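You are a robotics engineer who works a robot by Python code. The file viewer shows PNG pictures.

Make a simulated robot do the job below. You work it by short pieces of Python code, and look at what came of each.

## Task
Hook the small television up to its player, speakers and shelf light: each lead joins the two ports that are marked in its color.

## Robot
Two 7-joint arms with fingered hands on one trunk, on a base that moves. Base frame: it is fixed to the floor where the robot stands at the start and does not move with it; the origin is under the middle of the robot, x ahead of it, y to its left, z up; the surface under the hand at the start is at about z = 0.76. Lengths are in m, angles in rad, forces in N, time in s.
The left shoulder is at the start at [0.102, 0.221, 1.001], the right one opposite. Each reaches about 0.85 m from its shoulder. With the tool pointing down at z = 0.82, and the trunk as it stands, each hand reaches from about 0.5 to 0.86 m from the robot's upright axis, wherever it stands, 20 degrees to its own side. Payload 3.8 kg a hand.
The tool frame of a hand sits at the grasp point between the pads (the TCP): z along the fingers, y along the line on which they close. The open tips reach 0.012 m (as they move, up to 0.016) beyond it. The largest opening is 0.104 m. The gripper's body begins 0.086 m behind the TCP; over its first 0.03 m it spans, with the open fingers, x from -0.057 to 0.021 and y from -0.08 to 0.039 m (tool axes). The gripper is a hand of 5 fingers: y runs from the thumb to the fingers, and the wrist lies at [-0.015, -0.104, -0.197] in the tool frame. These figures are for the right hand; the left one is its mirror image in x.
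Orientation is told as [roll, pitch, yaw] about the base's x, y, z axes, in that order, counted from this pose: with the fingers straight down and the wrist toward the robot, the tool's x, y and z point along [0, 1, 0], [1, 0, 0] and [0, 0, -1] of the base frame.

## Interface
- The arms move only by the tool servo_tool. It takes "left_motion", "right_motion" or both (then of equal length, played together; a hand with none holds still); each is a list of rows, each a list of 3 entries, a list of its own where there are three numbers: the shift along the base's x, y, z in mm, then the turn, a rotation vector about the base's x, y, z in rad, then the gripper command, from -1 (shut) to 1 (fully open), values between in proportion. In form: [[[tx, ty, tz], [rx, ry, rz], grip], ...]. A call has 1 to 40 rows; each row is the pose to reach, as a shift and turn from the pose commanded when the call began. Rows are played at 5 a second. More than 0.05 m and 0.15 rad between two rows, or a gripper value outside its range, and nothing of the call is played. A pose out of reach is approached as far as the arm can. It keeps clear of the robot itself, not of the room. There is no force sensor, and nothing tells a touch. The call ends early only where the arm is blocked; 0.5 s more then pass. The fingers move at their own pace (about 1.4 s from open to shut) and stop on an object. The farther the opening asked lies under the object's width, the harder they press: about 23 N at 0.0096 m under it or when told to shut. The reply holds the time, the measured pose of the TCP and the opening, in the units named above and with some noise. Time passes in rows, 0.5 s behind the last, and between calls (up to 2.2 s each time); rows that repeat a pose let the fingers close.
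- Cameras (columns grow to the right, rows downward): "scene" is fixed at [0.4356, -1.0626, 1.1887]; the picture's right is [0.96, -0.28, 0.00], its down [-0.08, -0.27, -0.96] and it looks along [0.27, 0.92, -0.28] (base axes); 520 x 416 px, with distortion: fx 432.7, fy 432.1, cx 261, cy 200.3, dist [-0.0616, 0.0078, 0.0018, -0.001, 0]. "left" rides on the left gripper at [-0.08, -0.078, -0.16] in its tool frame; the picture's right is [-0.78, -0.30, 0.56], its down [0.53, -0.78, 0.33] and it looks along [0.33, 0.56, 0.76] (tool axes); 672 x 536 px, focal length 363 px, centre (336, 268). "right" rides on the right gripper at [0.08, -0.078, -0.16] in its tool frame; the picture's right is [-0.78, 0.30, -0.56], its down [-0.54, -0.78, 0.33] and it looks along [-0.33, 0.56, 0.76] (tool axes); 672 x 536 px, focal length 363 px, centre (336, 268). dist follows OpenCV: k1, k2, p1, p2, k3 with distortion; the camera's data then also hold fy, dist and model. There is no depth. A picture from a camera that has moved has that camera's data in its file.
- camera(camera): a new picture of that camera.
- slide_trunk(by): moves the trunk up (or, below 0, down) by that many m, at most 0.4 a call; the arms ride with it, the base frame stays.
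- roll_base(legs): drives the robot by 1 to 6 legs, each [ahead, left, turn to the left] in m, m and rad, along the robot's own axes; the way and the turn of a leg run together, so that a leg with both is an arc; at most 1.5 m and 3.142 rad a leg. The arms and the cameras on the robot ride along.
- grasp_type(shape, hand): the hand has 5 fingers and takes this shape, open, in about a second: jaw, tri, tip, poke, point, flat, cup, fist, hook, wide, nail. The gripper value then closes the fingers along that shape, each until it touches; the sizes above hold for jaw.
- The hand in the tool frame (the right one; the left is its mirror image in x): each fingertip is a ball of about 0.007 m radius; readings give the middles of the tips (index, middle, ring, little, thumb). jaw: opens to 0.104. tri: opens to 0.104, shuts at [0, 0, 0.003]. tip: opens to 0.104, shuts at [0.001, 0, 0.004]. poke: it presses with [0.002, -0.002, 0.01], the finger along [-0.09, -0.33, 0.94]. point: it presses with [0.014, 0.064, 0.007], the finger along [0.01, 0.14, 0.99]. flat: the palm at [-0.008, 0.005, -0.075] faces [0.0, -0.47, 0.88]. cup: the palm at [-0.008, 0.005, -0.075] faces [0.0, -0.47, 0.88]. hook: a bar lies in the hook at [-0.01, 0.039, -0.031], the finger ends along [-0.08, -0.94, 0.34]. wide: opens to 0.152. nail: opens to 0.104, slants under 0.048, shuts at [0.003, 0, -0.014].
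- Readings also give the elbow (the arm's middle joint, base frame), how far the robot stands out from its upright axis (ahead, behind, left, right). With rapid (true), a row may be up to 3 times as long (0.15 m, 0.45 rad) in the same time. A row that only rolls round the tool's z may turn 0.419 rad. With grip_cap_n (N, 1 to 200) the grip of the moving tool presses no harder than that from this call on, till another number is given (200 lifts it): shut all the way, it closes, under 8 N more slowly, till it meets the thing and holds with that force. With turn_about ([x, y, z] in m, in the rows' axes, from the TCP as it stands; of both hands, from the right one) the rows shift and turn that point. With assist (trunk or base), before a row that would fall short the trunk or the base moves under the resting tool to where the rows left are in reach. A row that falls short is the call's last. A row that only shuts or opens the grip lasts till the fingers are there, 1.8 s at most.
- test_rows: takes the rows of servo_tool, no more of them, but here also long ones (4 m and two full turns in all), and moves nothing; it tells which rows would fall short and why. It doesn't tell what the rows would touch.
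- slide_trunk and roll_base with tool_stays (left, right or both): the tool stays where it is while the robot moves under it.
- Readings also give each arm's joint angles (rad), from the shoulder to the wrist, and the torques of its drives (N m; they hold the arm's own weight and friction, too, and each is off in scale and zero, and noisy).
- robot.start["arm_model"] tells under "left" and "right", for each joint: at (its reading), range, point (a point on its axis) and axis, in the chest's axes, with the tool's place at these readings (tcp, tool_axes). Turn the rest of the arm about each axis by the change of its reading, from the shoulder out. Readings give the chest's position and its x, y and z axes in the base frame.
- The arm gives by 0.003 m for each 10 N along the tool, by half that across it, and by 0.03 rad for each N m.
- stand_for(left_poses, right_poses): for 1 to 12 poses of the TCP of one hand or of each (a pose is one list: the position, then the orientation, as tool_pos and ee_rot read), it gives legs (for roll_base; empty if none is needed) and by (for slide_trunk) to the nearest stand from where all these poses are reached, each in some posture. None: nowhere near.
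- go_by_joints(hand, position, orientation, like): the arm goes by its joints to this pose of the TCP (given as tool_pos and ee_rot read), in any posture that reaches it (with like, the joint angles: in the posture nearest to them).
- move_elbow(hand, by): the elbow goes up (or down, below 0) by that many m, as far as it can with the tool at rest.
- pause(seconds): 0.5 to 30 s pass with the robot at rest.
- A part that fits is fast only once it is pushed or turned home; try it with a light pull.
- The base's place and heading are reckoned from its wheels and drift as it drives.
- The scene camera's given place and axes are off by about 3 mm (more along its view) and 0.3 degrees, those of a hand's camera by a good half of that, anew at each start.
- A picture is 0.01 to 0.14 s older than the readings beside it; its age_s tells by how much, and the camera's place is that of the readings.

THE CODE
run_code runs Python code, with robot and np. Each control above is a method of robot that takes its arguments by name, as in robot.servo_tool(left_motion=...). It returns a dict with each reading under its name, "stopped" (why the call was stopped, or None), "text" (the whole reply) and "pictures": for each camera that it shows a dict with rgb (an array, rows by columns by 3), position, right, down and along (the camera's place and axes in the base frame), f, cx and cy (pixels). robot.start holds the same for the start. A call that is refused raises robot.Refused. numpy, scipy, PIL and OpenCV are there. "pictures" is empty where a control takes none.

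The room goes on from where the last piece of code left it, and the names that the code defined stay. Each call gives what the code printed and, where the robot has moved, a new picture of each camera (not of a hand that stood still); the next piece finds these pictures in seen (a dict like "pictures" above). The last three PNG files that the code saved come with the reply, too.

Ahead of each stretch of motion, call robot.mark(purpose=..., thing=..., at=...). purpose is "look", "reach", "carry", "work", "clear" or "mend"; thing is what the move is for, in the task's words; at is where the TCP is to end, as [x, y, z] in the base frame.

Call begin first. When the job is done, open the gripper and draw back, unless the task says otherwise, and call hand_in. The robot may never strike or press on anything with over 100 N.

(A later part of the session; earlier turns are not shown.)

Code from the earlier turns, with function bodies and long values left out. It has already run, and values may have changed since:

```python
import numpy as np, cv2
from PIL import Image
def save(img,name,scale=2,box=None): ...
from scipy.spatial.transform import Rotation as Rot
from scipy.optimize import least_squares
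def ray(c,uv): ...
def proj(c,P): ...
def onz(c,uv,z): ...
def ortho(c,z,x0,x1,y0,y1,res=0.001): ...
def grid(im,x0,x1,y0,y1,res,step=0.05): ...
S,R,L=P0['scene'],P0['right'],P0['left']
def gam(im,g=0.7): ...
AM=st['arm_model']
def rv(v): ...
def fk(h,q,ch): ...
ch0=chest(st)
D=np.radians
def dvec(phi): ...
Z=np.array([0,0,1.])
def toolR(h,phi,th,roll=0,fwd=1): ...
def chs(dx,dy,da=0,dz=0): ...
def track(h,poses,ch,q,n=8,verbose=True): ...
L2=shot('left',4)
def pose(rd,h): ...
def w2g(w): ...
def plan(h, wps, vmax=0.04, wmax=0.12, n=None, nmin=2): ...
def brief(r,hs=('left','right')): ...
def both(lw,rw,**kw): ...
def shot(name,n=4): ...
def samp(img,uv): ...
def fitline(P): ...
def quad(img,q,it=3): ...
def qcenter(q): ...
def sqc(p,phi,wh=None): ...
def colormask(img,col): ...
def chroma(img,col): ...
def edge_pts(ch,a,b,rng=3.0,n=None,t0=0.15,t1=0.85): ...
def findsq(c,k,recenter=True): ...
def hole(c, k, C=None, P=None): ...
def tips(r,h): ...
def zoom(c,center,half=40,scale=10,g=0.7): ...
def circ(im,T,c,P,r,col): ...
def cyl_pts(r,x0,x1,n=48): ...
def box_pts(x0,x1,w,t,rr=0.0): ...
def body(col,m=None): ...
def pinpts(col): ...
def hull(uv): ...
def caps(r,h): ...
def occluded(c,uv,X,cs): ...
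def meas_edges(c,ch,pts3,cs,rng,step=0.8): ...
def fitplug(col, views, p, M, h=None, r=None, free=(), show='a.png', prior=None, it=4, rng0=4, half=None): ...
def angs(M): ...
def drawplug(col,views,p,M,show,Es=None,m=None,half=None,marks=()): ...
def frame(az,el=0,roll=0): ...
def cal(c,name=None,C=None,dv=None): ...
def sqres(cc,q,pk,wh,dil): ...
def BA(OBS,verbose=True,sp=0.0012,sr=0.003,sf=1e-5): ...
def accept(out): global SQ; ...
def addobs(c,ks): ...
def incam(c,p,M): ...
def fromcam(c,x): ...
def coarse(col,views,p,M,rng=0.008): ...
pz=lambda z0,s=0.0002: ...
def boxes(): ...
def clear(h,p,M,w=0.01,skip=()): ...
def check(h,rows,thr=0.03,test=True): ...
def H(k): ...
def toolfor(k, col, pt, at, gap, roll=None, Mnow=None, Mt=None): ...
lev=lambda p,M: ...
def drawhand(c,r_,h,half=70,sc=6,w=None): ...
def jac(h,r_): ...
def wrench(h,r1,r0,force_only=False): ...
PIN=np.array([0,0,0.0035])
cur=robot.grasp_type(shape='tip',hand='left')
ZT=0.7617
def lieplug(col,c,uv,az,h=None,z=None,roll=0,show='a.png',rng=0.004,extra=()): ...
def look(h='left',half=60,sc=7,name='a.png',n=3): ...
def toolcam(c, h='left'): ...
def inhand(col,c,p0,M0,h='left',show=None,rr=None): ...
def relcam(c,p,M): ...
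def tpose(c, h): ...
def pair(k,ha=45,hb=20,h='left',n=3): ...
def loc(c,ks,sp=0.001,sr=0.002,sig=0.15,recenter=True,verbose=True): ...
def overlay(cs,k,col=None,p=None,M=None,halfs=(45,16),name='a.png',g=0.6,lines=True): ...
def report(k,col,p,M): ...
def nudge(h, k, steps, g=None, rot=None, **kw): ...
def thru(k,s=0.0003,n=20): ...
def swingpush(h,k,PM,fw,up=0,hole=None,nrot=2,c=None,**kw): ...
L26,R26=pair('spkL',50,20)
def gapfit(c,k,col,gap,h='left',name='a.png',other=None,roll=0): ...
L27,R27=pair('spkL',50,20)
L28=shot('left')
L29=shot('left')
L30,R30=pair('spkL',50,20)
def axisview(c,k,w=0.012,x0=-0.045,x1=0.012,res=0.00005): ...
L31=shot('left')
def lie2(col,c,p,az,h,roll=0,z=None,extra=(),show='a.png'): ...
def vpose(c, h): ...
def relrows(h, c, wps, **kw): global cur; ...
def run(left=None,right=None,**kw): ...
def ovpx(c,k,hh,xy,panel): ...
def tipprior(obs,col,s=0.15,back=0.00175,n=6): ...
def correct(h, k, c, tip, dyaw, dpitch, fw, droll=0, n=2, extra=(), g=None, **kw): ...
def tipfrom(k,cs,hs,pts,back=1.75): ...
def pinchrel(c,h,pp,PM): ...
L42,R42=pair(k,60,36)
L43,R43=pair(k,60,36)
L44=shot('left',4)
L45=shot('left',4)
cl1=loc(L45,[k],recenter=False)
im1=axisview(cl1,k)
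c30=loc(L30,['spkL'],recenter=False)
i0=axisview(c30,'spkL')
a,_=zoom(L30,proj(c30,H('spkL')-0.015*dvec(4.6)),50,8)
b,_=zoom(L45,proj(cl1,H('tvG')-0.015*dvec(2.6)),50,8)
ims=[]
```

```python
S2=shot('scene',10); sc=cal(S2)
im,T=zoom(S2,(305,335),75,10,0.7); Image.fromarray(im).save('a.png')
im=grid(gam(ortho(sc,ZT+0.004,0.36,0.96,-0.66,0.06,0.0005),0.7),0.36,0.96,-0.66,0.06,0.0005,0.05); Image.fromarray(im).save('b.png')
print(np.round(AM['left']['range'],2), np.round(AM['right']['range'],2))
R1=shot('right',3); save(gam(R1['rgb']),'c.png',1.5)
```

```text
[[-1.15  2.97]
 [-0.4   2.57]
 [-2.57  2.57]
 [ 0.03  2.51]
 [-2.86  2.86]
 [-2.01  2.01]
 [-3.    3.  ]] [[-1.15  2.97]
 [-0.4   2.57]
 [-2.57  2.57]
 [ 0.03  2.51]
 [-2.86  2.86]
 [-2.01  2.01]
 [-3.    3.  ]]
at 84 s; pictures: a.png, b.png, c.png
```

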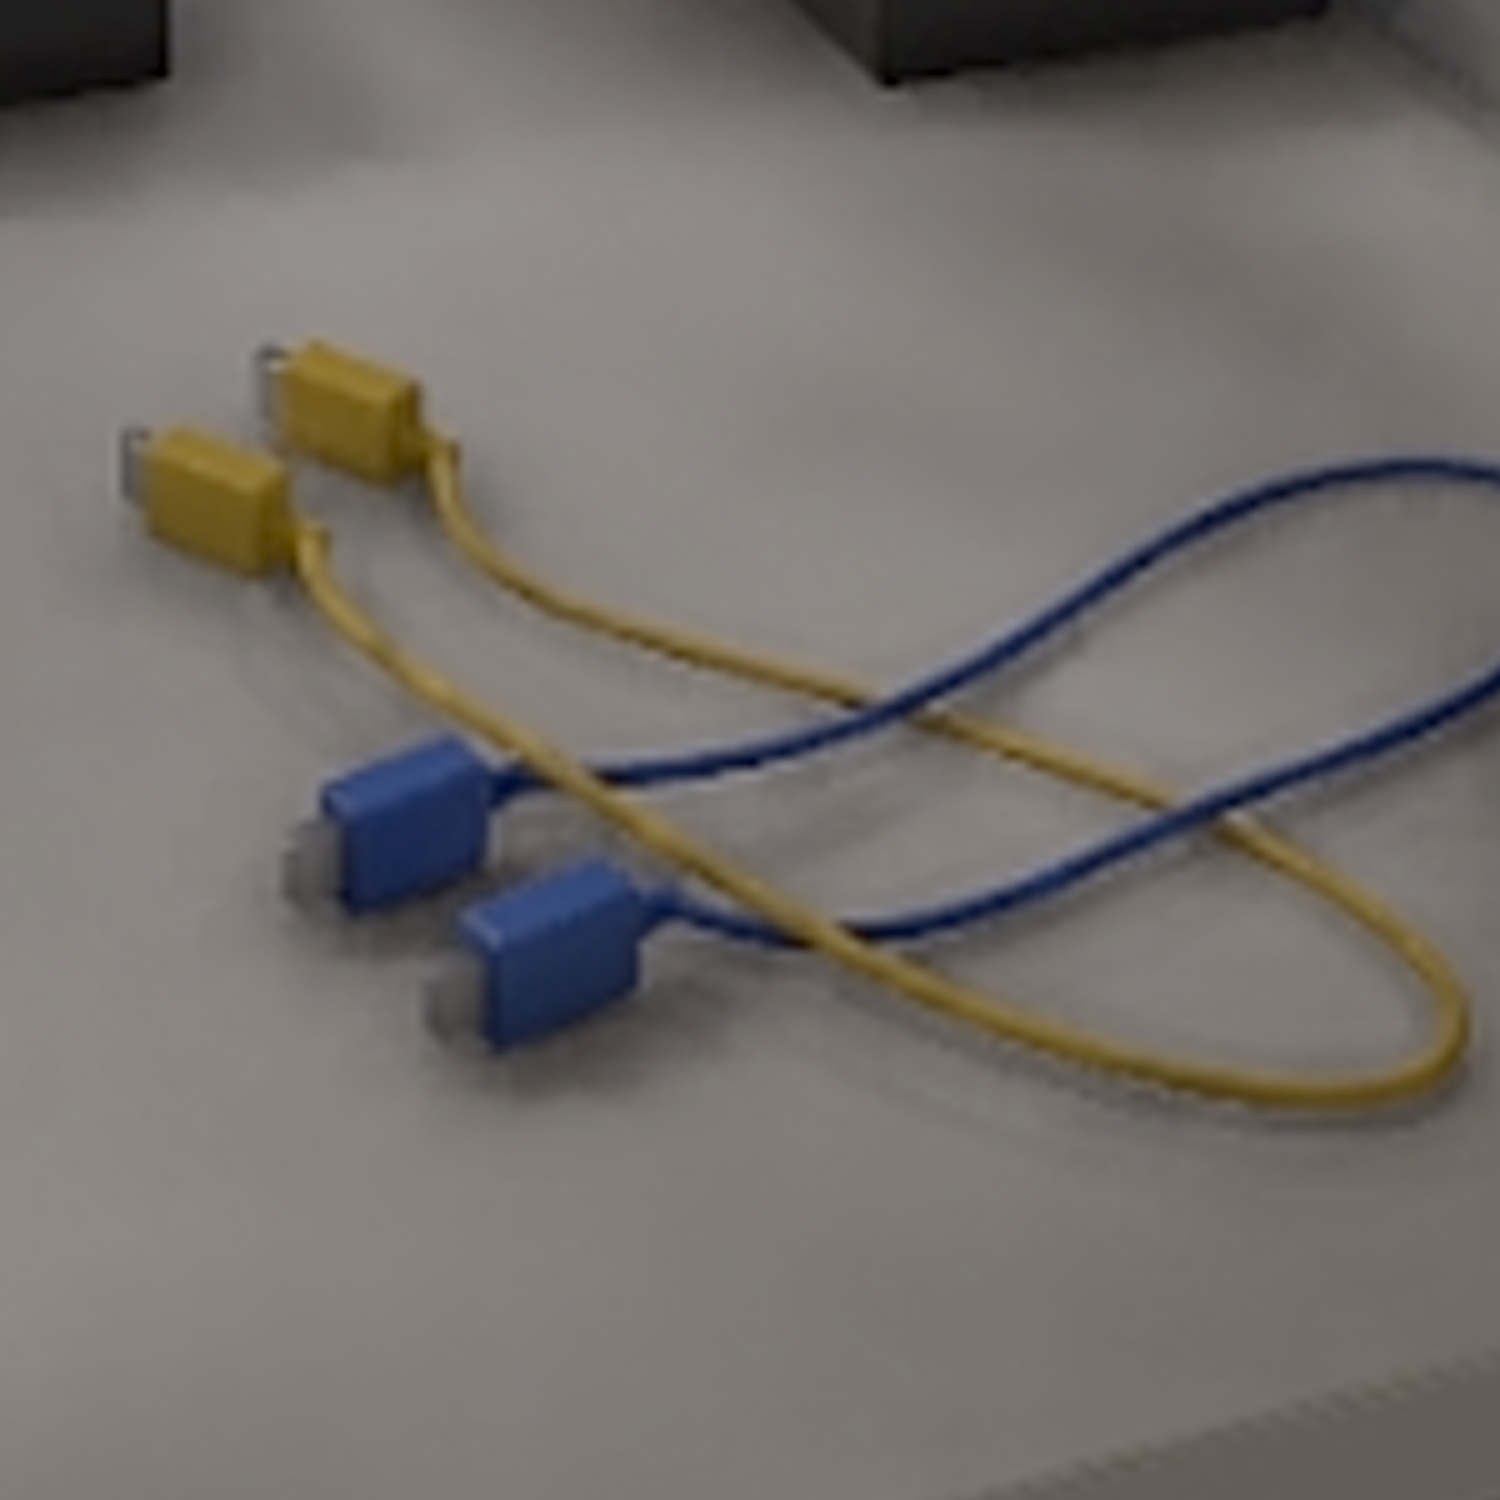

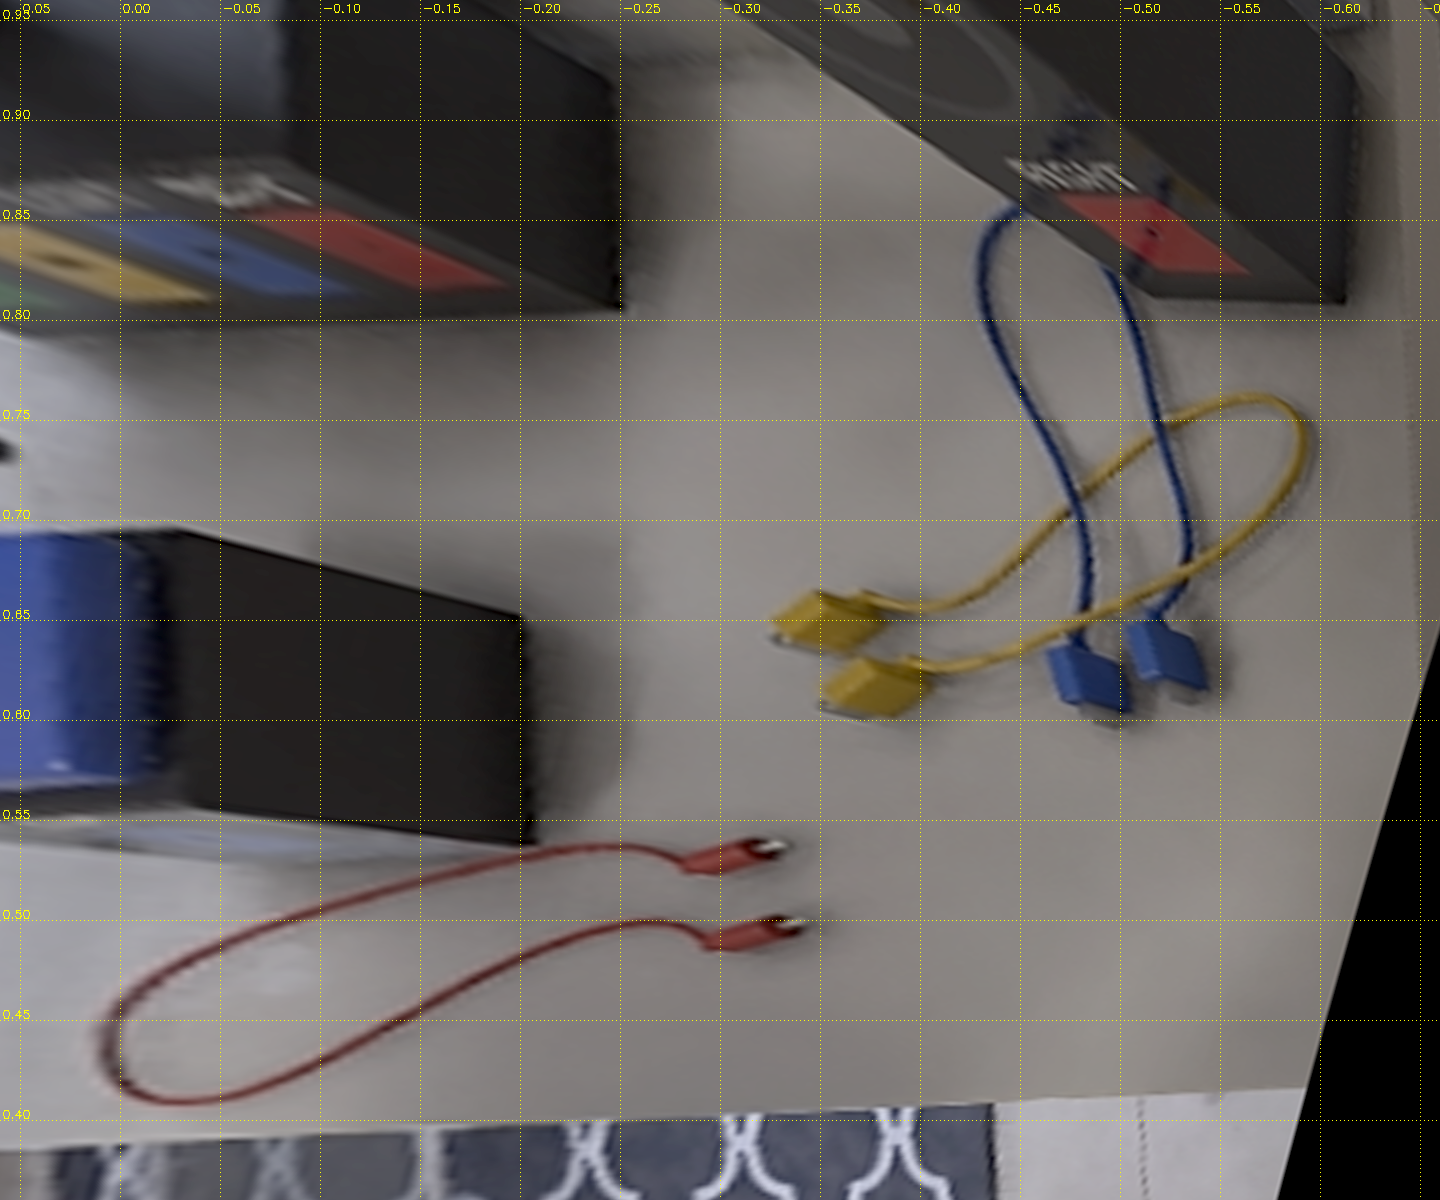

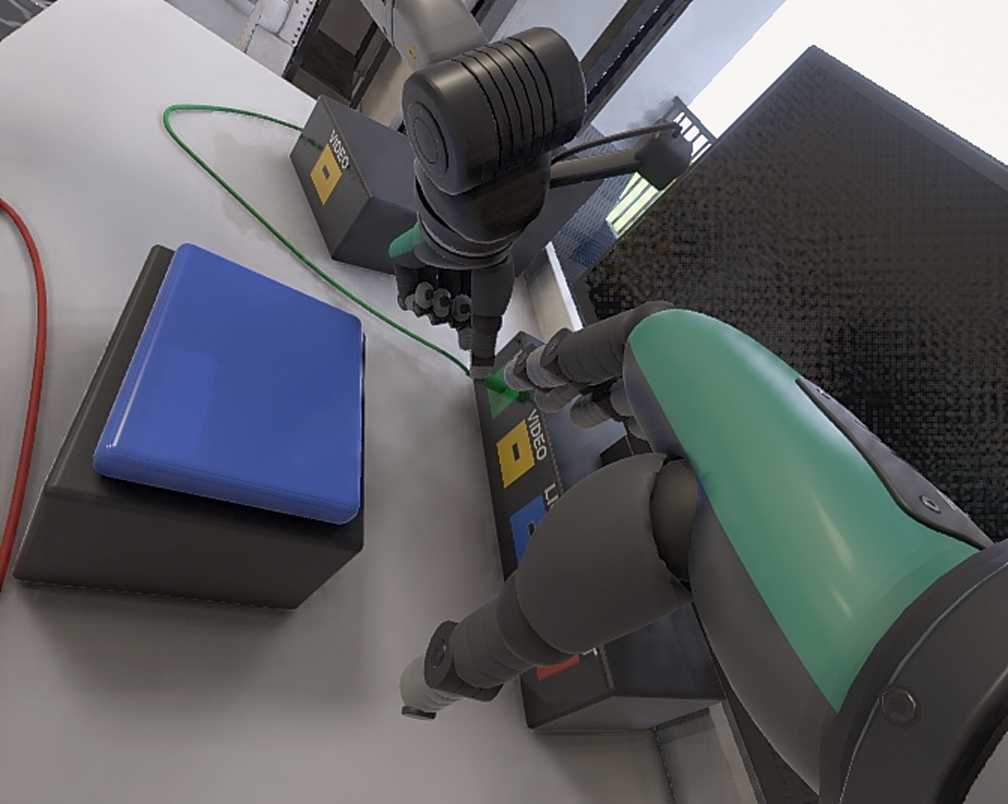

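```python
def tcpfor(pin,M): return np.array(pin)-M@PIN
def rel(stand,p,M):
    A=rv(Z*D(stand[2])); return A.T@(np.array(p)-[stand[0],stand[1],0]),A.T@M
def longrows(h,poses,g=0.0,p0=None,M0=None):
    if p0 is None: p0,M0=pose(cur,h)
    return [[[float(a) for a in (p-p0)*1000],[float(a) for a in Rot.from_matrix(M@M0.T).as_rotvec()],g] for p,M in poses]
def trial(h,stand,poses,show=True):
    r=robot.test_rows(**{h+'_motion':longrows(h,[rel(stand,p,M) for p,M in poses])})
    t=r['text'].split('\n')
    if show: print(stand,t)
    return r
def P_(h,pin,az,th,roll=0):
    M=toolR(h,az,th,roll); return tcpfor(pin,M),M
print(cur['left_joint angles'])
for st in [(0,-0.35,0),(0,-0.45,0),(0.05,-0.4,0),(0,-0.3,-15),(0,-0.2,-25)]:
  for th in (20,30):
    h='left'
    ps=[P_(h,(0.6,-0.25,0.92),-60,th),P_(h,(0.62,-0.5,0.85),-162,th),P_(h,(0.62,-0.5,0.77),-162,th),P_(h,(0.47,-0.45,0.82),-130,th),P_(h,(0.45,-0.25,0.83),-60,th),P_(h,(0.49,-0.13,0.80),2.7,th),P_(h,(0.517,-0.129,0.80),2.7,th),P_(h,(0.5,-0.2,0.92),-30,th),P_(h,(0.6,-0.45,0.77),-130,th),P_(h,(0.72,-0.25,0.88),-30,th),P_(h,(0.783,-0.133,0.80),2.7,th)]
    print(th,end=' '); trial(h,st,ps)
```

```text
[1.902, -0.094, -1.625, 0.77, -2.222, 1.616, -0.4]
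20 (0, -0.35, 0) ['left hand would fall short: row 2, 3, 4, 5, 6 (row 2: joint 7 at its end (1 is at the shoulder); short by 0.058 m and 0.401 rad; another posture of the arm reaches the last pose; with assist the robot looks for a place from which the rows are in reach)', 'left fingertips at the last pose, as now bent (base frame): [[0.782, 0.239, 0.8], [0.758, 0.212, 0.845], [0.739, 0.208, 0.847], [0.726, 0.207, 0.85], [0.784, 0.194, 0.8]]']
30 (0, -0.35, 0) ['left hand would fall short: row 2, 3, 4, 5, 6, 7 (row 2: joint 7 at its end (1 is at the shoulder); short by 0.064 m and 0.436 rad; another posture of the arm reaches the last pose; with assist the robot looks for a place from which the rows are in reach)', 'left fingertips at the last pose, as now bent (base frame): [[0.782, 0.239, 0.8], [0.751, 0.212, 0.84], [0.732, 0.208, 0.839], [0.718, 0.206, 0.839], [0.783, 0.194, 0.8]]']
20 (0, -0.45, 0) ['left hand would fall short: row 2, 3, 4, 5, 6 (row 2: joint 7 at its end (1 is at the shoulder); short by 0.071 m and 0.489 rad; another posture of the arm reaches the last pose; with assist the robot looks for a place from which the rows are in reach)', 'left fingertips at the last pose, as now bent (base frame): [[0.782, 0.339, 0.8], [0.758, 0.312, 0.845], [0.739, 0.308, 0.847], [0.726, 0.307, 0.85], [0.784, 0.294, 0.8]]']
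30 (0, -0.45, 0) ['left hand would fall short: row 2, 3, 4, 5, 6, 7, 8, 9 (row 2: joint 7 at its end (1 is at the shoulder); short by 0.077 m and 0.524 rad; another posture of the arm reaches the last pose; with assist the robot looks for a place from which the rows are in reach)', 'left fingertips at the last pose, as now bent (base frame): [[0.782, 0.339, 0.8], [0.751, 0.312, 0.84], [0.732, 0.308, 0.839], [0.718, 0.306, 0.839], [0.783, 0.294, 0.8]]']
20 (0.05, -0.4, 0) ['left hand would fall short: row 2, 3, 4, 5, 6, 7, 8, 9 (row 2: joint 7 at its end (1 is at the shoulder); short by 0.045 m and 0.314 rad; another posture of the arm reaches the last pose; with assist the robot looks for a place from which the rows are in reach)', 'left fingertips at the last pose, as now bent (base frame): [[0.732, 0.289, 0.8], [0.708, 0.262, 0.845], [0.689, 0.258, 0.847], [0.676, 0.257, 0.85], [0.734, 0.244, 0.8]]']
30 (0.05, -0.4, 0) ['left hand would fall short: row 2, 3, 4, 5, 6, 7, 8, 9 (row 2: joint 7 at its end (1 is at the shoulder); short by 0.05 m and 0.349 rad; another posture of the arm reaches the last pose; with assist the robot looks for a place from which the rows are in reach)', 'left fingertips at the last pose, as now bent (base frame): [[0.732, 0.289, 0.8], [0.701, 0.262, 0.84], [0.682, 0.258, 0.839], [0.668, 0.256, 0.839], [0.733, 0.244, 0.8]]']
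20 (0, -0.3, -15) ['left hand would fall short: row 2, 3, 4, 5, 6, 7, 8 (row 2: joint 7 at its end (1 is at the shoulder); short by 0.038 m and 0.279 rad; another posture of the arm reaches the last pose; with assist the robot looks for a place from which the rows are in reach)', 'left fingertips at the last pose, as now bent (base frame): [[0.706, 0.385, 0.8], [0.69, 0.353, 0.845], [0.673, 0.344, 0.847], [0.66, 0.339, 0.85], [0.72, 0.342, 0.8]]']
30 (0, -0.3, -15) ['left hand would fall short: row 2, 3, 4, 5, 6, 7, 8, 9 (row 2: joint 7 at its end (1 is at the shoulder); short by 0.045 m and 0.314 rad; another posture of the arm reaches the last pose; with assist the robot looks for a place from which the rows are in reach)', 'left fingertips at the last pose, as now bent (base frame): [[0.706, 0.385, 0.8], [0.683, 0.351, 0.84], [0.666, 0.342, 0.839], [0.653, 0.337, 0.839], [0.719, 0.342, 0.8]]']
20 (0, -0.2, -25) ['left hand would fall short: row 2, 3, 5, 6 (row 2: joint 7 at its end (1 is at the shoulder); short by 0.028 m and 0.192 rad; another posture of the arm reaches the last pose; with assist the robot looks for a place from which the rows are in reach)', 'left fingertips at the last pose, as now bent (base frame): [[0.671, 0.412, 0.8], [0.661, 0.377, 0.845], [0.645, 0.365, 0.847], [0.634, 0.358, 0.85], [0.692, 0.372, 0.8]]']
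30 (0, -0.2, -25) ['left hand would fall short: row 2, 3, 4, 5, 6, 7, 8 (row 2: joint 7 at its end (1 is at the shoulder); short by 0.034 m and 0.244 rad; another posture of the arm reaches the last pose; with assist the robot looks for a place from which the rows are in reach)', 'left fingertips at the last pose, as now bent (base frame): [[0.671, 0.412, 0.8], [0.654, 0.373, 0.84], [0.639, 0.362, 0.839], [0.627, 0.355, 0.839], [0.691, 0.371, 0.8]]']
at 84 s; pictures: scene
```

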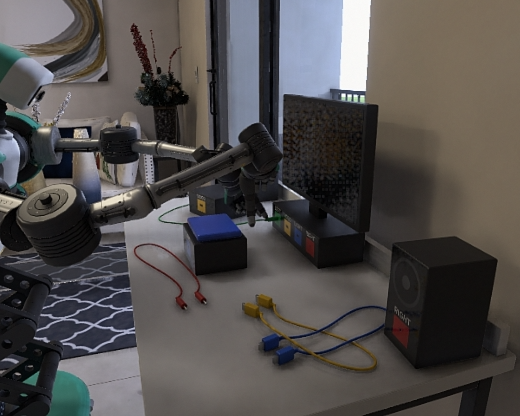

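```python
def trial(h,stand,poses,show=True):
    r=robot.test_rows(**{h+'_motion':longrows(h,[rel(stand,p,M) for p,M in poses])})
    t=r['text'].split('\n')
    if show: print(stand,t[0][:230])
    return r
h='right'
for st in [(0,0,0),(0.08,0,0),(0.05,-0.2,0),(0.08,-0.4,0)]:
  for th in (10,20,30):
    ps=[P_(h,(0.62,-0.5,0.85),198,th),P_(h,(0.62,-0.5,0.77),198,th),P_(h,(0.47,-0.45,0.82),150,th),P_(h,(0.45,-0.25,0.83),80,th),P_(h,(0.49,-0.13,0.80),2.7,th),P_(h,(0.517,-0.129,0.80),2.7,th)]
    print(th,end=' '); trial(h,st,ps)
    
ps=[('a',)+P_(h,(0.62,-0.5,0.85),198,20),('b',)+P_(h,(0.62,-0.5,0.77),198,20),('c',)+P_(h,(0.47,-0.45,0.82),150,20),('d',)+P_(h,(0.45,-0.25,0.83),80,20),('e',)+P_(h,(0.517,-0.129,0.80),2.7,20)]
track(h,ps,ch0,np.array(cur['right_joint angles']))
print(robot.start['left_joint angles'],robot.start['right_joint angles'],robot.start['left_ee_rot'],robot.start['right_ee_rot'])
```

```text
10 (0, 0, 0) right hand would fall short: row 1, 2, 3, 4, 5 (row 1: the arm is stretched; short by 0.166 m and 0.401 rad; another posture of the arm reaches the last pose; with assist the robot looks for a place from which the rows are in reac
20 (0, 0, 0) right hand would fall short: row 1, 2, 3, 5, 6 (row 1: the arm is stretched; short by 0.183 m and 0.506 rad; another posture of the arm reaches the last pose; with assist the robot looks for a place from which the rows are in reac
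30 (0, 0, 0) right hand would fall short: row 1, 2, 3, 5, 6 (row 1: the arm is stretched; short by 0.198 m and 0.628 rad; another posture of the arm reaches the last pose; with assist the robot looks for a place from which the rows are in reac
10 (0.08, 0, 0) right hand would fall short: row 1, 2, 4, 5, 6 (row 1: joint 3, 5, 6 at its end (1 is at the shoulder); short by 0.045 m and 0.105 rad; another posture of the arm reaches the last pose; with assist the robot looks for a place from
20 (0.08, 0, 0) right hand would fall short: row 1, 2, 3, 4, 5, 6 (row 1: joint 5, 6 at its end (1 is at the shoulder); short by 0.111 m and 0.279 rad; another posture of the arm reaches the last pose; with assist the robot looks for a place from
30 (0.08, 0, 0) right hand would fall short: row 1, 2, 3, 4, 5, 6 (row 1: joint 6 at its end (1 is at the shoulder); short by 0.162 m and 0.471 rad; the last pose is in reach with the trunk moved by -0.05 m; with assist the robot looks for a plac
10 (0.05, -0.2, 0) right hand would fall short: row 4, 5, 6 (row 4: joint 4 at its end (1 is at the shoulder); short by 0.119 m and 0.733 rad; the last pose is in reach with the trunk moved by 0.05 m; with assist the robot looks for a place from whi
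20 (0.05, -0.2, 0) right hand would fall short: row 4, 5, 6 (row 4: joint 4 at its end (1 is at the shoulder); short by 0.1 m and 0.611 rad; the last pose is in reach with the trunk moved by 0.05 m; with assist the robot looks for a place from which
30 (0.05, -0.2, 0) right hand would fall short: row 1, 2, 4, 5, 6 (row 1: joint 5, 6 at its end (1 is at the shoulder); short by 0.018 m and 0.14 rad; the last pose is in reach with the trunk moved by 0.05 m; with assist the robot looks for a place 
10 (0.08, -0.4, 0) right hand would fall short: row 4, 5, 6 (row 4: the arm would meet the other arm; short by 0.004 m and 0.017 rad; no clear posture reaches the last pose from here; it does with the base 0.141 m ahead and 0.141 to the left and the
20 (0.08, -0.4, 0) right hand would fall short: row 5, 6 (row 5: the arm would meet the other arm; short by 0.113 m and 1.187 rad; no clear posture reaches the last pose from here; it does with the base 0.141 m ahead and 0.141 to the left and the tr
30 (0.08, -0.4, 0) right hand would fall short: row 5, 6 (row 5: the arm would meet the other arm; short by 0.098 m and 1.047 rad; no clear posture reaches the last pose from here; it does with the base 0.0 m ahead and 0.2 to the left and the trunk 
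a        [ 2.14  0.61 -2.57  0.32  2.74 -2.01 -2.13] err 0.0691 0.176 worst 0.0691 elbow [ 0.35 -0.37  1.04]
b        [ 1.95  0.57 -2.55  0.19  2.78 -1.97 -2.2 ] err 0.0699 0.158 worst 0.0699 elbow [ 0.36 -0.36  0.99]
c        [ 2.7   1.37 -2.52  1.3   2.48 -1.52 -1.15] err 0.0000 0.000 worst 0.0555 elbow [ 0.17 -0.5   1.04]
d        [ 2.72  1.84 -2.28  2.51  1.18 -1.15  1.07] err 0.0002 0.001 worst 0.0002 elbow [ 0.08 -0.51  0.95]
e        [ 2.04  0.56 -1.75  2.01  1.21 -2.01  3.  ] err 0.0043 0.017 worst 0.0108 elbow [ 0.36 -0.35  1.03]
[2.639, -0.045, -1.304, 0.569, -1.744, 1.789, -2.534] [2.365, 1.267, -0.962, 1.656, 1.552, -2.011, 0.368] [-0.001, 0.001, 0.0] [0.0, -0.001, 0.0]
at 84 s; pictures: scene
```

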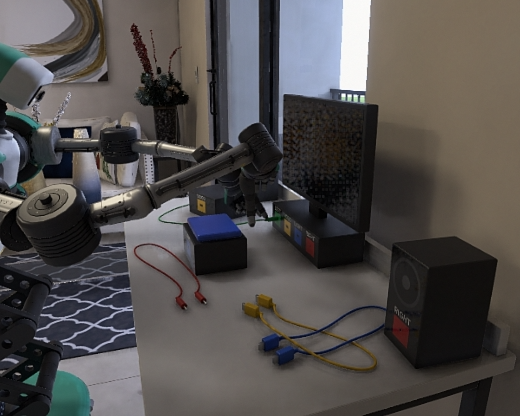

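```python
import time
def ikm(h,p,M,ch,q0,mg=0.12):
    rg=np.array(AM[h]['range'])+[mg,-mg]; rg[3,0]=0.3; q0=np.clip(q0,rg[:,0]+1e-3,rg[:,1]-1e-3)
    def f(q):
        a,b,_=fk(h,q,ch); return np.r_[a-p,0.3*cv2.Rodrigues(b@M.T)[0].ravel(),0.0005*(q-q0)]
    r=least_squares(f,q0,bounds=(rg[:,0],rg[:,1]),max_nfev=40)
    return r.x,np.linalg.norm(r.fun[:6])
def seeds(cfg):
    out=[]
    for q14 in ([2.3,1.0,-1.2,1.4],[2.0,0.1,-1.6,1.0]):
        for q7 in(-2,0,2):
            out.append(np.r_[q14,[1.6,-1.6,q7] if cfg=='A' else [-1.6,1.6,q7]])
    return out
def feas(h,p,M,st,cfg,dz=0):
    ch=chs(st[0],st[1],D(st[2]),dz); best=(9,None)
    for s in seeds(cfg):
        q,e=ikm(h,p,M,ch,s)
        if (q[5]<0)==(cfg=='A') and e<best[0]: best=(e,q)
        if best[0]<0.001: break
    return best
t0=time.time()
T={'bpick':((0.62,-0.51,0.77),-162),'light':((0.515,-0.129,0.80),2.7),'tvB':((0.783,-0.133,0.80),2.7)}
for cfg in 'AB':
  for name,(pin,az) in T.items():
    for st in [(0,-0.15,0),(0,-0.3,0),(0,-0.45,0),(0.07,-0.3,0),(0.07,-0.45,0),(-0.08,-0.35,0)]:
        e,q=feas('left',*P_('left',pin,az,28),st,cfg); print(cfg,name,st,'%.3f'%e,None if q is None else q.round(2))
print(time.time()-t0)
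```

```text
A bpick (0, -0.15, 0) 0.113 [ 1.77 -0.28 -1.57  0.65  2.13 -0.84 -0.36]
A bpick (0, -0.3, 0) 0.034 [ 1.8  -0.28 -1.57  0.35  2.27 -1.17 -0.63]
A bpick (0, -0.45, 0) 0.000 [ 1.71  0.05 -1.3   0.59  2.03 -1.37 -0.66]
A bpick (0.07, -0.3, 0) 0.000 [ 1.74 -0.15 -1.47  0.71  2.08 -1.12 -0.42]
A bpick (0.07, -0.45, 0) 0.000 [ 1.6   0.34 -1.28  1.21  1.93 -1.23 -0.37]
A bpick (-0.08, -0.35, 0) 0.076 [ 1.78 -0.2  -1.39  0.3   2.11 -1.2  -0.71]
A light (0, -0.15, 0) 0.006 [ 2.34  0.03 -2.03  1.78  1.57 -1.78 -2.88]
A light (0, -0.3, 0) 0.015 [ 2.7   0.26 -2.45  2.17  1.55 -1.41 -2.88]
A light (0, -0.45, 0) 0.000 [ 1.95  1.21 -1.73  2.28  0.83 -1.89  2.78]
A light (0.07, -0.3, 0) 0.000 [ 2.42  0.56 -2.12  2.37  1.41 -1.82 -2.82]
A light (0.07, -0.45, 0) 0.034 [ 2.27  1.24 -2.05  2.39  0.96 -1.89  2.88]
A light (-0.08, -0.35, 0) 0.001 [ 2.01  0.74 -1.78  1.91  0.96 -1.89  2.88]
A tvB (0, -0.15, 0) 0.032 [ 1.85 -0.28 -1.57  0.39  0.75 -1.59  2.44]
A tvB (0, -0.3, 0) 0.000 [ 1.81  0.09 -1.46  0.7   0.65 -1.63  2.37]
A tvB (0, -0.45, 0) 0.000 [ 1.74  0.46 -1.35  0.94  0.58 -1.56  2.23]
A tvB (0.07, -0.3, 0) 0.000 [ 1.9   0.36 -1.67  1.26  0.87 -1.78  2.64]
A tvB (0.07, -0.45, 0) 0.000 [ 1.81  0.72 -1.52  1.41  0.73 -1.68  2.44]
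A tvB (-0.08, -0.35, 0) 0.040 [ 1.77 -0.02 -1.1   0.3   0.3  -1.35  2.14]
B bpick (0, -0.15, 0) 0.113 [ 1.77 -0.28 -1.57  0.65 -1.01  0.84  2.78]
B bpick (0, -0.3, 0) 0.034 [ 1.8  -0.28 -1.57  0.35 -0.87  1.17  2.51]
B bpick (0, -0.45, 0) 0.000 [ 1.72  0.05 -1.3   0.59 -1.11  1.37  2.48]
B bpick (0.07, -0.3, 0) 0.000 [ 1.76 -0.14 -1.51  0.71 -1.01  1.11  2.72]
B bpick (0.07, -0.45, 0) 0.000 [ 1.76  0.37 -1.54  1.21 -0.98  1.11  2.71]
B bpick (-0.08, -0.35, 0) 0.076 [ 1.67 -0.28 -0.55  0.3  -1.91  1.32  2.44]
B light (0, -0.15, 0) 0.000 [ 2.24  0.08 -1.95  1.76 -1.66  1.88  0.22]
B light (0, -0.3, 0) 0.000 [ 2.24  0.61 -1.99  2.14 -1.91  1.89  0.1 ]
B light (0, -0.45, 0) 0.000 [ 1.97  1.21 -1.75  2.28 -2.31  1.88 -0.36]
B light (0.07, -0.3, 0) 0.000 [ 2.34  0.6  -2.06  2.37 -1.78  1.89  0.31]
B light (0.07, -0.45, 0) 0.034 [ 2.64  1.1  -2.45  2.39 -2.06  1.75 -0.14]
B light (-0.08, -0.35, 0) 0.000 [ 2.03  0.73 -1.81  1.91 -2.16  1.88 -0.24]
B tvB (0, -0.15, 0) 0.032 [ 1.85 -0.28 -1.57  0.39 -2.39  1.59 -0.7 ]
B tvB (0, -0.3, 0) 0.000 [ 1.86  0.09 -1.61  0.7  -2.34  1.6  -0.74]
B tvB (0, -0.45, 0) 0.000 [ 1.86  0.47 -1.59  0.94 -2.37  1.5  -0.84]
B tvB (0.07, -0.3, 0) 0.000 [ 1.93  0.35 -1.7   1.26 -2.24  1.77 -0.49]
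B tvB (0.07, -0.45, 0) 0.000 [ 1.85  0.72 -1.59  1.41 -2.37  1.66 -0.68]
B tvB (-0.08, -0.35, 0) 0.040 [ 1.81 -0.01 -1.35  0.3  -2.59  1.34 -0.97]
11.913339138031006
at 84 s; pictures: none, as the robot has not moved
```

```python
def sweep(h,T,sts,cfgs='B',dz=0):
    for name,(pin,az,th,*ro) in T.items():
        for st in sts:
            for cfg in cfgs:
                e,q=feas(h,*P_(h,pin,az,th,*ro),st,cfg,dz); print(h[0],cfg,'%-8s'%name,st,'%.3f'%e,None if q is None else q.round(2))
T={'ypick25':((0.63,-0.38,0.77),123,25),'ypick10':((0.63,-0.38,0.77),123,10),'player':((0.595,0.182,0.80),24,25),'tvY':((0.78,-0.063,0.80),2.7,25),'spkR':((0.79,-0.56,0.80),-2.5,33,-15),'rpick':((0.51,-0.32,0.77),-77,33),'light':((0.515,-0.129,0.80),2.7,25)}
sweep('left',T,[(0.0,-0.45,0),(0.05,-0.45,0),(0.05,-0.55,0)])
```

```text
l B ypick25  (0.0, -0.45, 0) 0.066 [ 2.02 -0.11 -2.45  0.44 -0.38  1.89  1.13]
l B ypick25  (0.05, -0.45, 0) 0.031 [ 2.05 -0.09 -2.45  0.56 -0.34  1.89  1.18]
l B ypick25  (0.05, -0.55, 0) 0.022 [ 2.1   0.12 -2.45  0.7  -0.46  1.89  1.07]
l B ypick10  (0.0, -0.45, 0) 0.031 [ 1.98 -0.11 -2.45  0.3  -0.29  1.89  0.97]
l B ypick10  (0.05, -0.45, 0) 0.000 [ 1.92  0.08 -1.81  0.6  -0.86  1.89  1.19]
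l B ypick10  (0.05, -0.55, 0) 0.000 [ 1.97  0.33 -1.89  0.78 -0.84  1.89  1.09]
l B player   (0.0, -0.45, 0) 0.000 [ 1.85  1.26 -1.58  1.33 -2.33  1.51 -0.89]
l B player   (0.05, -0.45, 0) 0.000 [ 1.83  1.44 -1.56  1.56 -2.34  1.55 -0.85]
l B player   (0.05, -0.55, 0) 0.000 [ 1.84  1.39 -1.58  1.2  -2.31  1.33 -1.08]
l B tvY      (0.0, -0.45, 0) 0.000 [ 1.88  0.55 -1.61  0.86 -2.31  1.42 -0.99]
l B tvY      (0.05, -0.45, 0) 0.000 [ 1.87  0.76 -1.6   1.24 -2.34  1.54 -0.87]
l B tvY      (0.05, -0.55, 0) 0.000 [ 1.9   0.87 -1.64  1.11 -2.3   1.36 -1.03]
l B spkR     (0.0, -0.45, 0) 0.059 [ 1.86 -0.28 -1.57  0.55 -2.25  1.42 -0.49]
l B spkR     (0.05, -0.45, 0) 0.031 [ 1.86 -0.28 -1.57  0.65 -2.25  1.54 -0.41]
l B spkR     (0.05, -0.55, 0) 0.000 [ 1.92 -0.06 -1.68  0.86 -2.12  1.54 -0.41]
l B rpick    (0.0, -0.45, 0) 0.000 [ 1.64  1.32 -1.56  2.38 -2.45  0.86 -1.36]
l B rpick    (0.05, -0.45, 0) 0.038 [ 2.47  1.25 -2.45  2.39 -2.44  0.67 -1.18]
l B rpick    (0.05, -0.55, 0) 0.018 [ 2.56  1.84 -2.45  2.39 -2.06  0.73 -2.  ]
l B light    (0.0, -0.45, 0) 0.000 [ 2.01  1.19 -1.77  2.25 -2.24  1.89 -0.39]
l B light    (0.05, -0.45, 0) 0.010 [ 2.65  1.12 -2.45  2.39 -2.06  1.74 -0.2 ]
l B light    (0.05, -0.55, 0) 0.000 [ 1.79  1.63 -1.55  2.38 -2.37  1.72 -0.65]
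at 84 s; pictures: none, as the robot has not moved
```

```python
for n in('left','right'):
    c=robot.start['pictures'][n]; print(n,np.round(c['position'],2),np.round(c['along'],2))
Image.fromarray(np.hstack([gam(robot.start['pictures'][n]['rgb']) for n in('left','right')])).save('a.png')
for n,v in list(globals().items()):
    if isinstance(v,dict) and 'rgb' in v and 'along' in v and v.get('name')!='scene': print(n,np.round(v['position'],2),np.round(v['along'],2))
Image.fromarray(np.hstack([gam(L31['rgb']),gam(L2['rgb'])])).save('b.png')
```

```text
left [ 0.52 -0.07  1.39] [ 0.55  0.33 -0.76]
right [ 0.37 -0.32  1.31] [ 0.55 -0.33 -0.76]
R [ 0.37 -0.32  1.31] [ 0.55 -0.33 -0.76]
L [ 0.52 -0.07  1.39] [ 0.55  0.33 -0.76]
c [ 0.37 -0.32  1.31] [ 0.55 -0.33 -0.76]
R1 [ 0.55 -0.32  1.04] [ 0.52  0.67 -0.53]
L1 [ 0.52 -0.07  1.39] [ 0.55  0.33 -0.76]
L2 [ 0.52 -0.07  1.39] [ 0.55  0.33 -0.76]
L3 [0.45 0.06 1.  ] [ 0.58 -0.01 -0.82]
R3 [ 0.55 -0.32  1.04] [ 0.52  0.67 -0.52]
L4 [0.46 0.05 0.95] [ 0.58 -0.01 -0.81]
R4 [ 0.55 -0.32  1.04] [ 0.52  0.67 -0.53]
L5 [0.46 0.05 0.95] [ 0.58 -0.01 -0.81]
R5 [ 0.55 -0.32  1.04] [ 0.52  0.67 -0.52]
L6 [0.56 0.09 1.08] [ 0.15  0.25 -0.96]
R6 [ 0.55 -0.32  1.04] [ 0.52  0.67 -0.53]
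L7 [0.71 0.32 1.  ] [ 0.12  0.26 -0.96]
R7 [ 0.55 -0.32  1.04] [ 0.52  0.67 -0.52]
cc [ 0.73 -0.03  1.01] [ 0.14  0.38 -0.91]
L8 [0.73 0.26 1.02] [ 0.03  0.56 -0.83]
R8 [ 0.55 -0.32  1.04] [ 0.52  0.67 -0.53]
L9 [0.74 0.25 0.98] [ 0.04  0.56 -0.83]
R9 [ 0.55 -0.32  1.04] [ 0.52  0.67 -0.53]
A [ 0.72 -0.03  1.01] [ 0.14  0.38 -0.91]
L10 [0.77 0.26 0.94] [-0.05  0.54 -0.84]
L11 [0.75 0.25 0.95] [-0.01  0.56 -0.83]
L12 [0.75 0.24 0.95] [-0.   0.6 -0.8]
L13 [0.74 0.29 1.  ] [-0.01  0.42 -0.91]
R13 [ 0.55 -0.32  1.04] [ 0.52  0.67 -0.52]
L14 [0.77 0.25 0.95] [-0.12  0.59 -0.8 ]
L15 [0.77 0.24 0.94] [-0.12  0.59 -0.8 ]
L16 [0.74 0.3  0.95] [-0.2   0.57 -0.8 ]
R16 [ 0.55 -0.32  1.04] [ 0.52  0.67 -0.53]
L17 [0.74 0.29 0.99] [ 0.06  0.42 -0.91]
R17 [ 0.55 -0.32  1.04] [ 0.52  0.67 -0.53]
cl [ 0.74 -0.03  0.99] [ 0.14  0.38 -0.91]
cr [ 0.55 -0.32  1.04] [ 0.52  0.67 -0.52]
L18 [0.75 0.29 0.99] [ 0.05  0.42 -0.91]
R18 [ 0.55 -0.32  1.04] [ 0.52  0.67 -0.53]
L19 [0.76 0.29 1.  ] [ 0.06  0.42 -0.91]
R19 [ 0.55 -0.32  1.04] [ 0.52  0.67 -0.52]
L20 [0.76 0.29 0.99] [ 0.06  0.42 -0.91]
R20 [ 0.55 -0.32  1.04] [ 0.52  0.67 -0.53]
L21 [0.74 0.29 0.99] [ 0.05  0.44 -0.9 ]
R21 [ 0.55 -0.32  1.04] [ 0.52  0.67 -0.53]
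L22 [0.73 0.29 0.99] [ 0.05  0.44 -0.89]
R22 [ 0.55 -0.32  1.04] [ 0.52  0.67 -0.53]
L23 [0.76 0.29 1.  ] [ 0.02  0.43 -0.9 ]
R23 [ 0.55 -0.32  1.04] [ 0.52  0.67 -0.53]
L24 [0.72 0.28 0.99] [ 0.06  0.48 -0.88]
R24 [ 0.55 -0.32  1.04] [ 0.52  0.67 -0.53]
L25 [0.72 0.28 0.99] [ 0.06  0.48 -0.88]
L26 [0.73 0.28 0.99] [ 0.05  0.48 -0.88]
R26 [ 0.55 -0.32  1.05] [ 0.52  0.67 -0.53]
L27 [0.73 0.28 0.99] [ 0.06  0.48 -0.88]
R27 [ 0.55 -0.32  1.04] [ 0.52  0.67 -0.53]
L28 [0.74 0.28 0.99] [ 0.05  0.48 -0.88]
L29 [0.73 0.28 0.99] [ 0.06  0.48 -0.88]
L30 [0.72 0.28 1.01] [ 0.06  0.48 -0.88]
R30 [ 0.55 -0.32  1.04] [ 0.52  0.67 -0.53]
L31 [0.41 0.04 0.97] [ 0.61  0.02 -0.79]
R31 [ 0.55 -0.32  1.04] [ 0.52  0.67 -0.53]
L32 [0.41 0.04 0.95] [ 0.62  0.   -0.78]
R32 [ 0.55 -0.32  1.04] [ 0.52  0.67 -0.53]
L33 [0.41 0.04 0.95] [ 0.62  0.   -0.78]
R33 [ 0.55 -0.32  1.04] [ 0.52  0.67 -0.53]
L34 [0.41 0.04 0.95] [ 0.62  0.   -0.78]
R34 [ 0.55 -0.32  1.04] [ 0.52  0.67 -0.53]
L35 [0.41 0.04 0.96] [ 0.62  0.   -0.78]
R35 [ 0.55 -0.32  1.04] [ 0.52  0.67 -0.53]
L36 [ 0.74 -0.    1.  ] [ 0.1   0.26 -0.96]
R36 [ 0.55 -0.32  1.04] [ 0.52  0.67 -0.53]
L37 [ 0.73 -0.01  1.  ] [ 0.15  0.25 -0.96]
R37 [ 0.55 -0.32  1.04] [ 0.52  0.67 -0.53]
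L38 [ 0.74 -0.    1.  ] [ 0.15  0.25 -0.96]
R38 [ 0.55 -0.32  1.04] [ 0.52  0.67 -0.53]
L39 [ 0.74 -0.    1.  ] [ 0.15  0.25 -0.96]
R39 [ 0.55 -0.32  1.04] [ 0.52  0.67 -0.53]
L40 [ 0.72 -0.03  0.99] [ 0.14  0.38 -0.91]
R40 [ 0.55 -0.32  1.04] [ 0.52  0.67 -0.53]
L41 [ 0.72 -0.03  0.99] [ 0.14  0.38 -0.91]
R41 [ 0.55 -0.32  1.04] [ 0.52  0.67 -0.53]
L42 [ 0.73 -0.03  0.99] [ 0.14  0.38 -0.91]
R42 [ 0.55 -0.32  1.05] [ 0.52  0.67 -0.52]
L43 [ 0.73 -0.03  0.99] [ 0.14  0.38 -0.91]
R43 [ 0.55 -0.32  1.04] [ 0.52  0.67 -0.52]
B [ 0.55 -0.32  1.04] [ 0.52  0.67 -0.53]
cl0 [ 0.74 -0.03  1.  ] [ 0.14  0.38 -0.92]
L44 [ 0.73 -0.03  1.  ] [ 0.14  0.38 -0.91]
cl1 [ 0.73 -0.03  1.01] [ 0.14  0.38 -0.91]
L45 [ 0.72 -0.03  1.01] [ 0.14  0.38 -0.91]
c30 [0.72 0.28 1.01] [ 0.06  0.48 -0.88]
at 84 s; pictures: a.png, b.png
```

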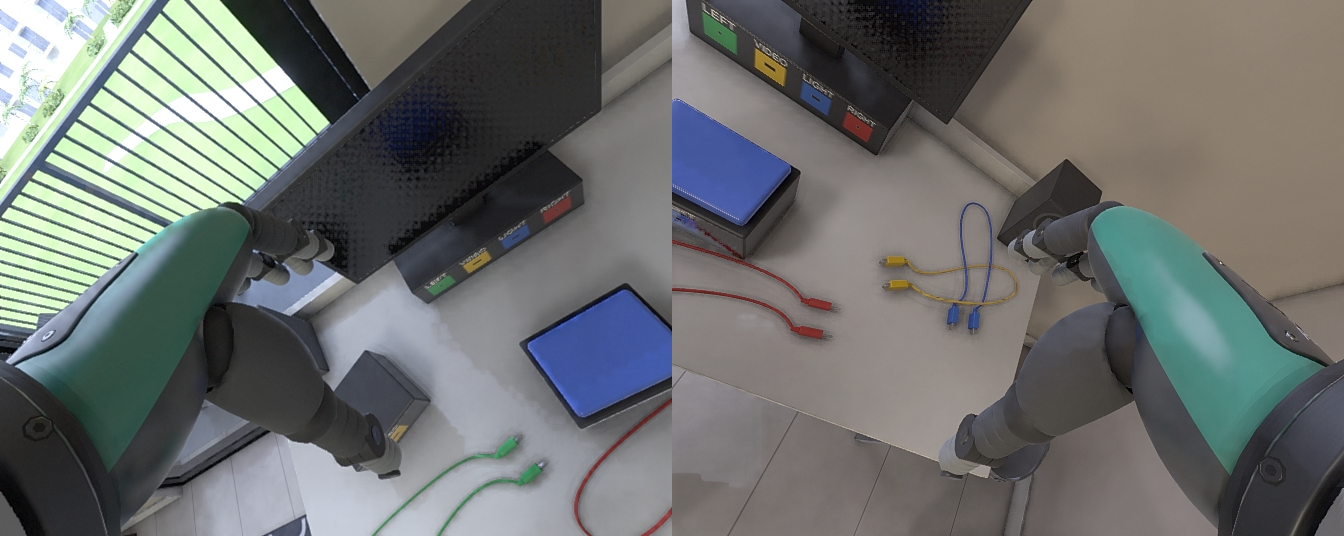

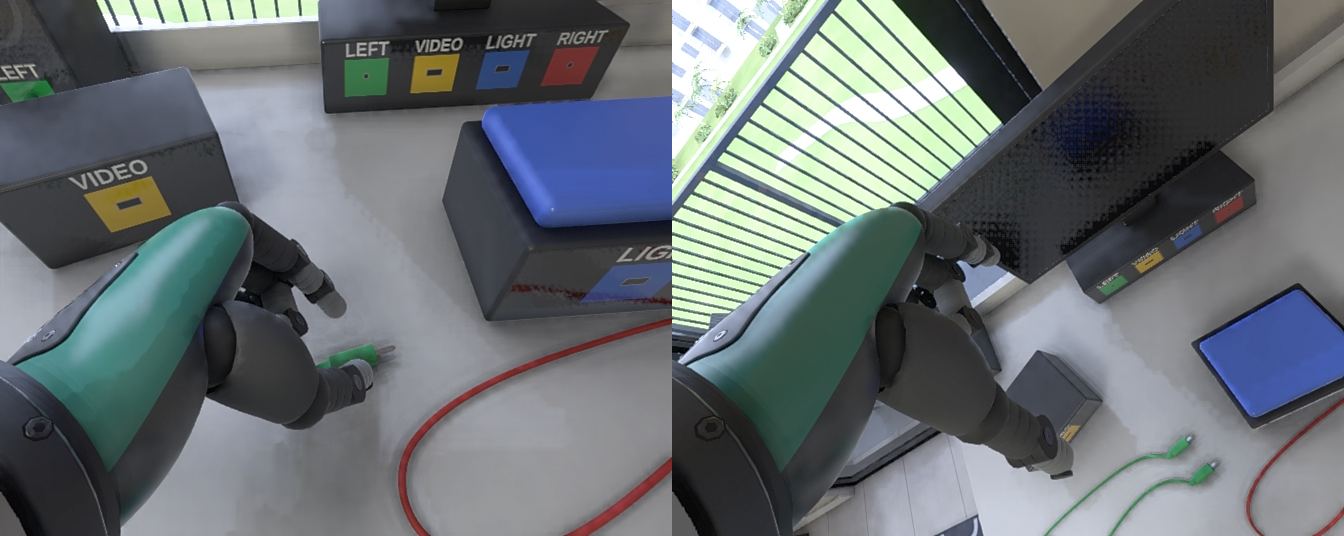

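```python
cR=cal(R,'right')
save(gam(R['rgb'],0.6),'a.png',2.4)
for uv in[(336,530),(345,482),(354,345),(352,482),(348,530)]: print(uv,onz(cR,uv,0.0).round(3),onz(cR,uv,0.08).round(3))
for uv in[(570,309),(671,289)]:
    o,v=ray(cR,uv); print(uv,o+v*(0.96-o[0])/v[0])
im=grid(gam(ortho(cR,0.0,-0.2,1.2,-1.6,0.2,0.0015),0.6),-0.2,1.2,-1.6,0.2,0.0015,0.1); Image.fromarray(im).save('b.png')
```

```text
(336, 530) [ 0.361 -1.264  0.   ] [ 0.361 -1.206  0.08 ]
(345, 482) [ 0.513 -1.25   0.   ] [ 0.505 -1.193  0.08 ]
(354, 345) [ 1.029 -1.112  0.   ] [ 0.988 -1.064  0.08 ]
(352, 482) [ 0.523 -1.282  0.   ] [ 0.514 -1.223  0.08 ]
(348, 530) [ 0.374 -1.316  0.   ] [ 0.373 -1.255  0.08 ]
(570, 309) [ 0.96   -1.1235  0.9164]
(671, 289) [ 0.96   -1.1357  1.1103]
at 84 s; pictures: a.png, b.png
```

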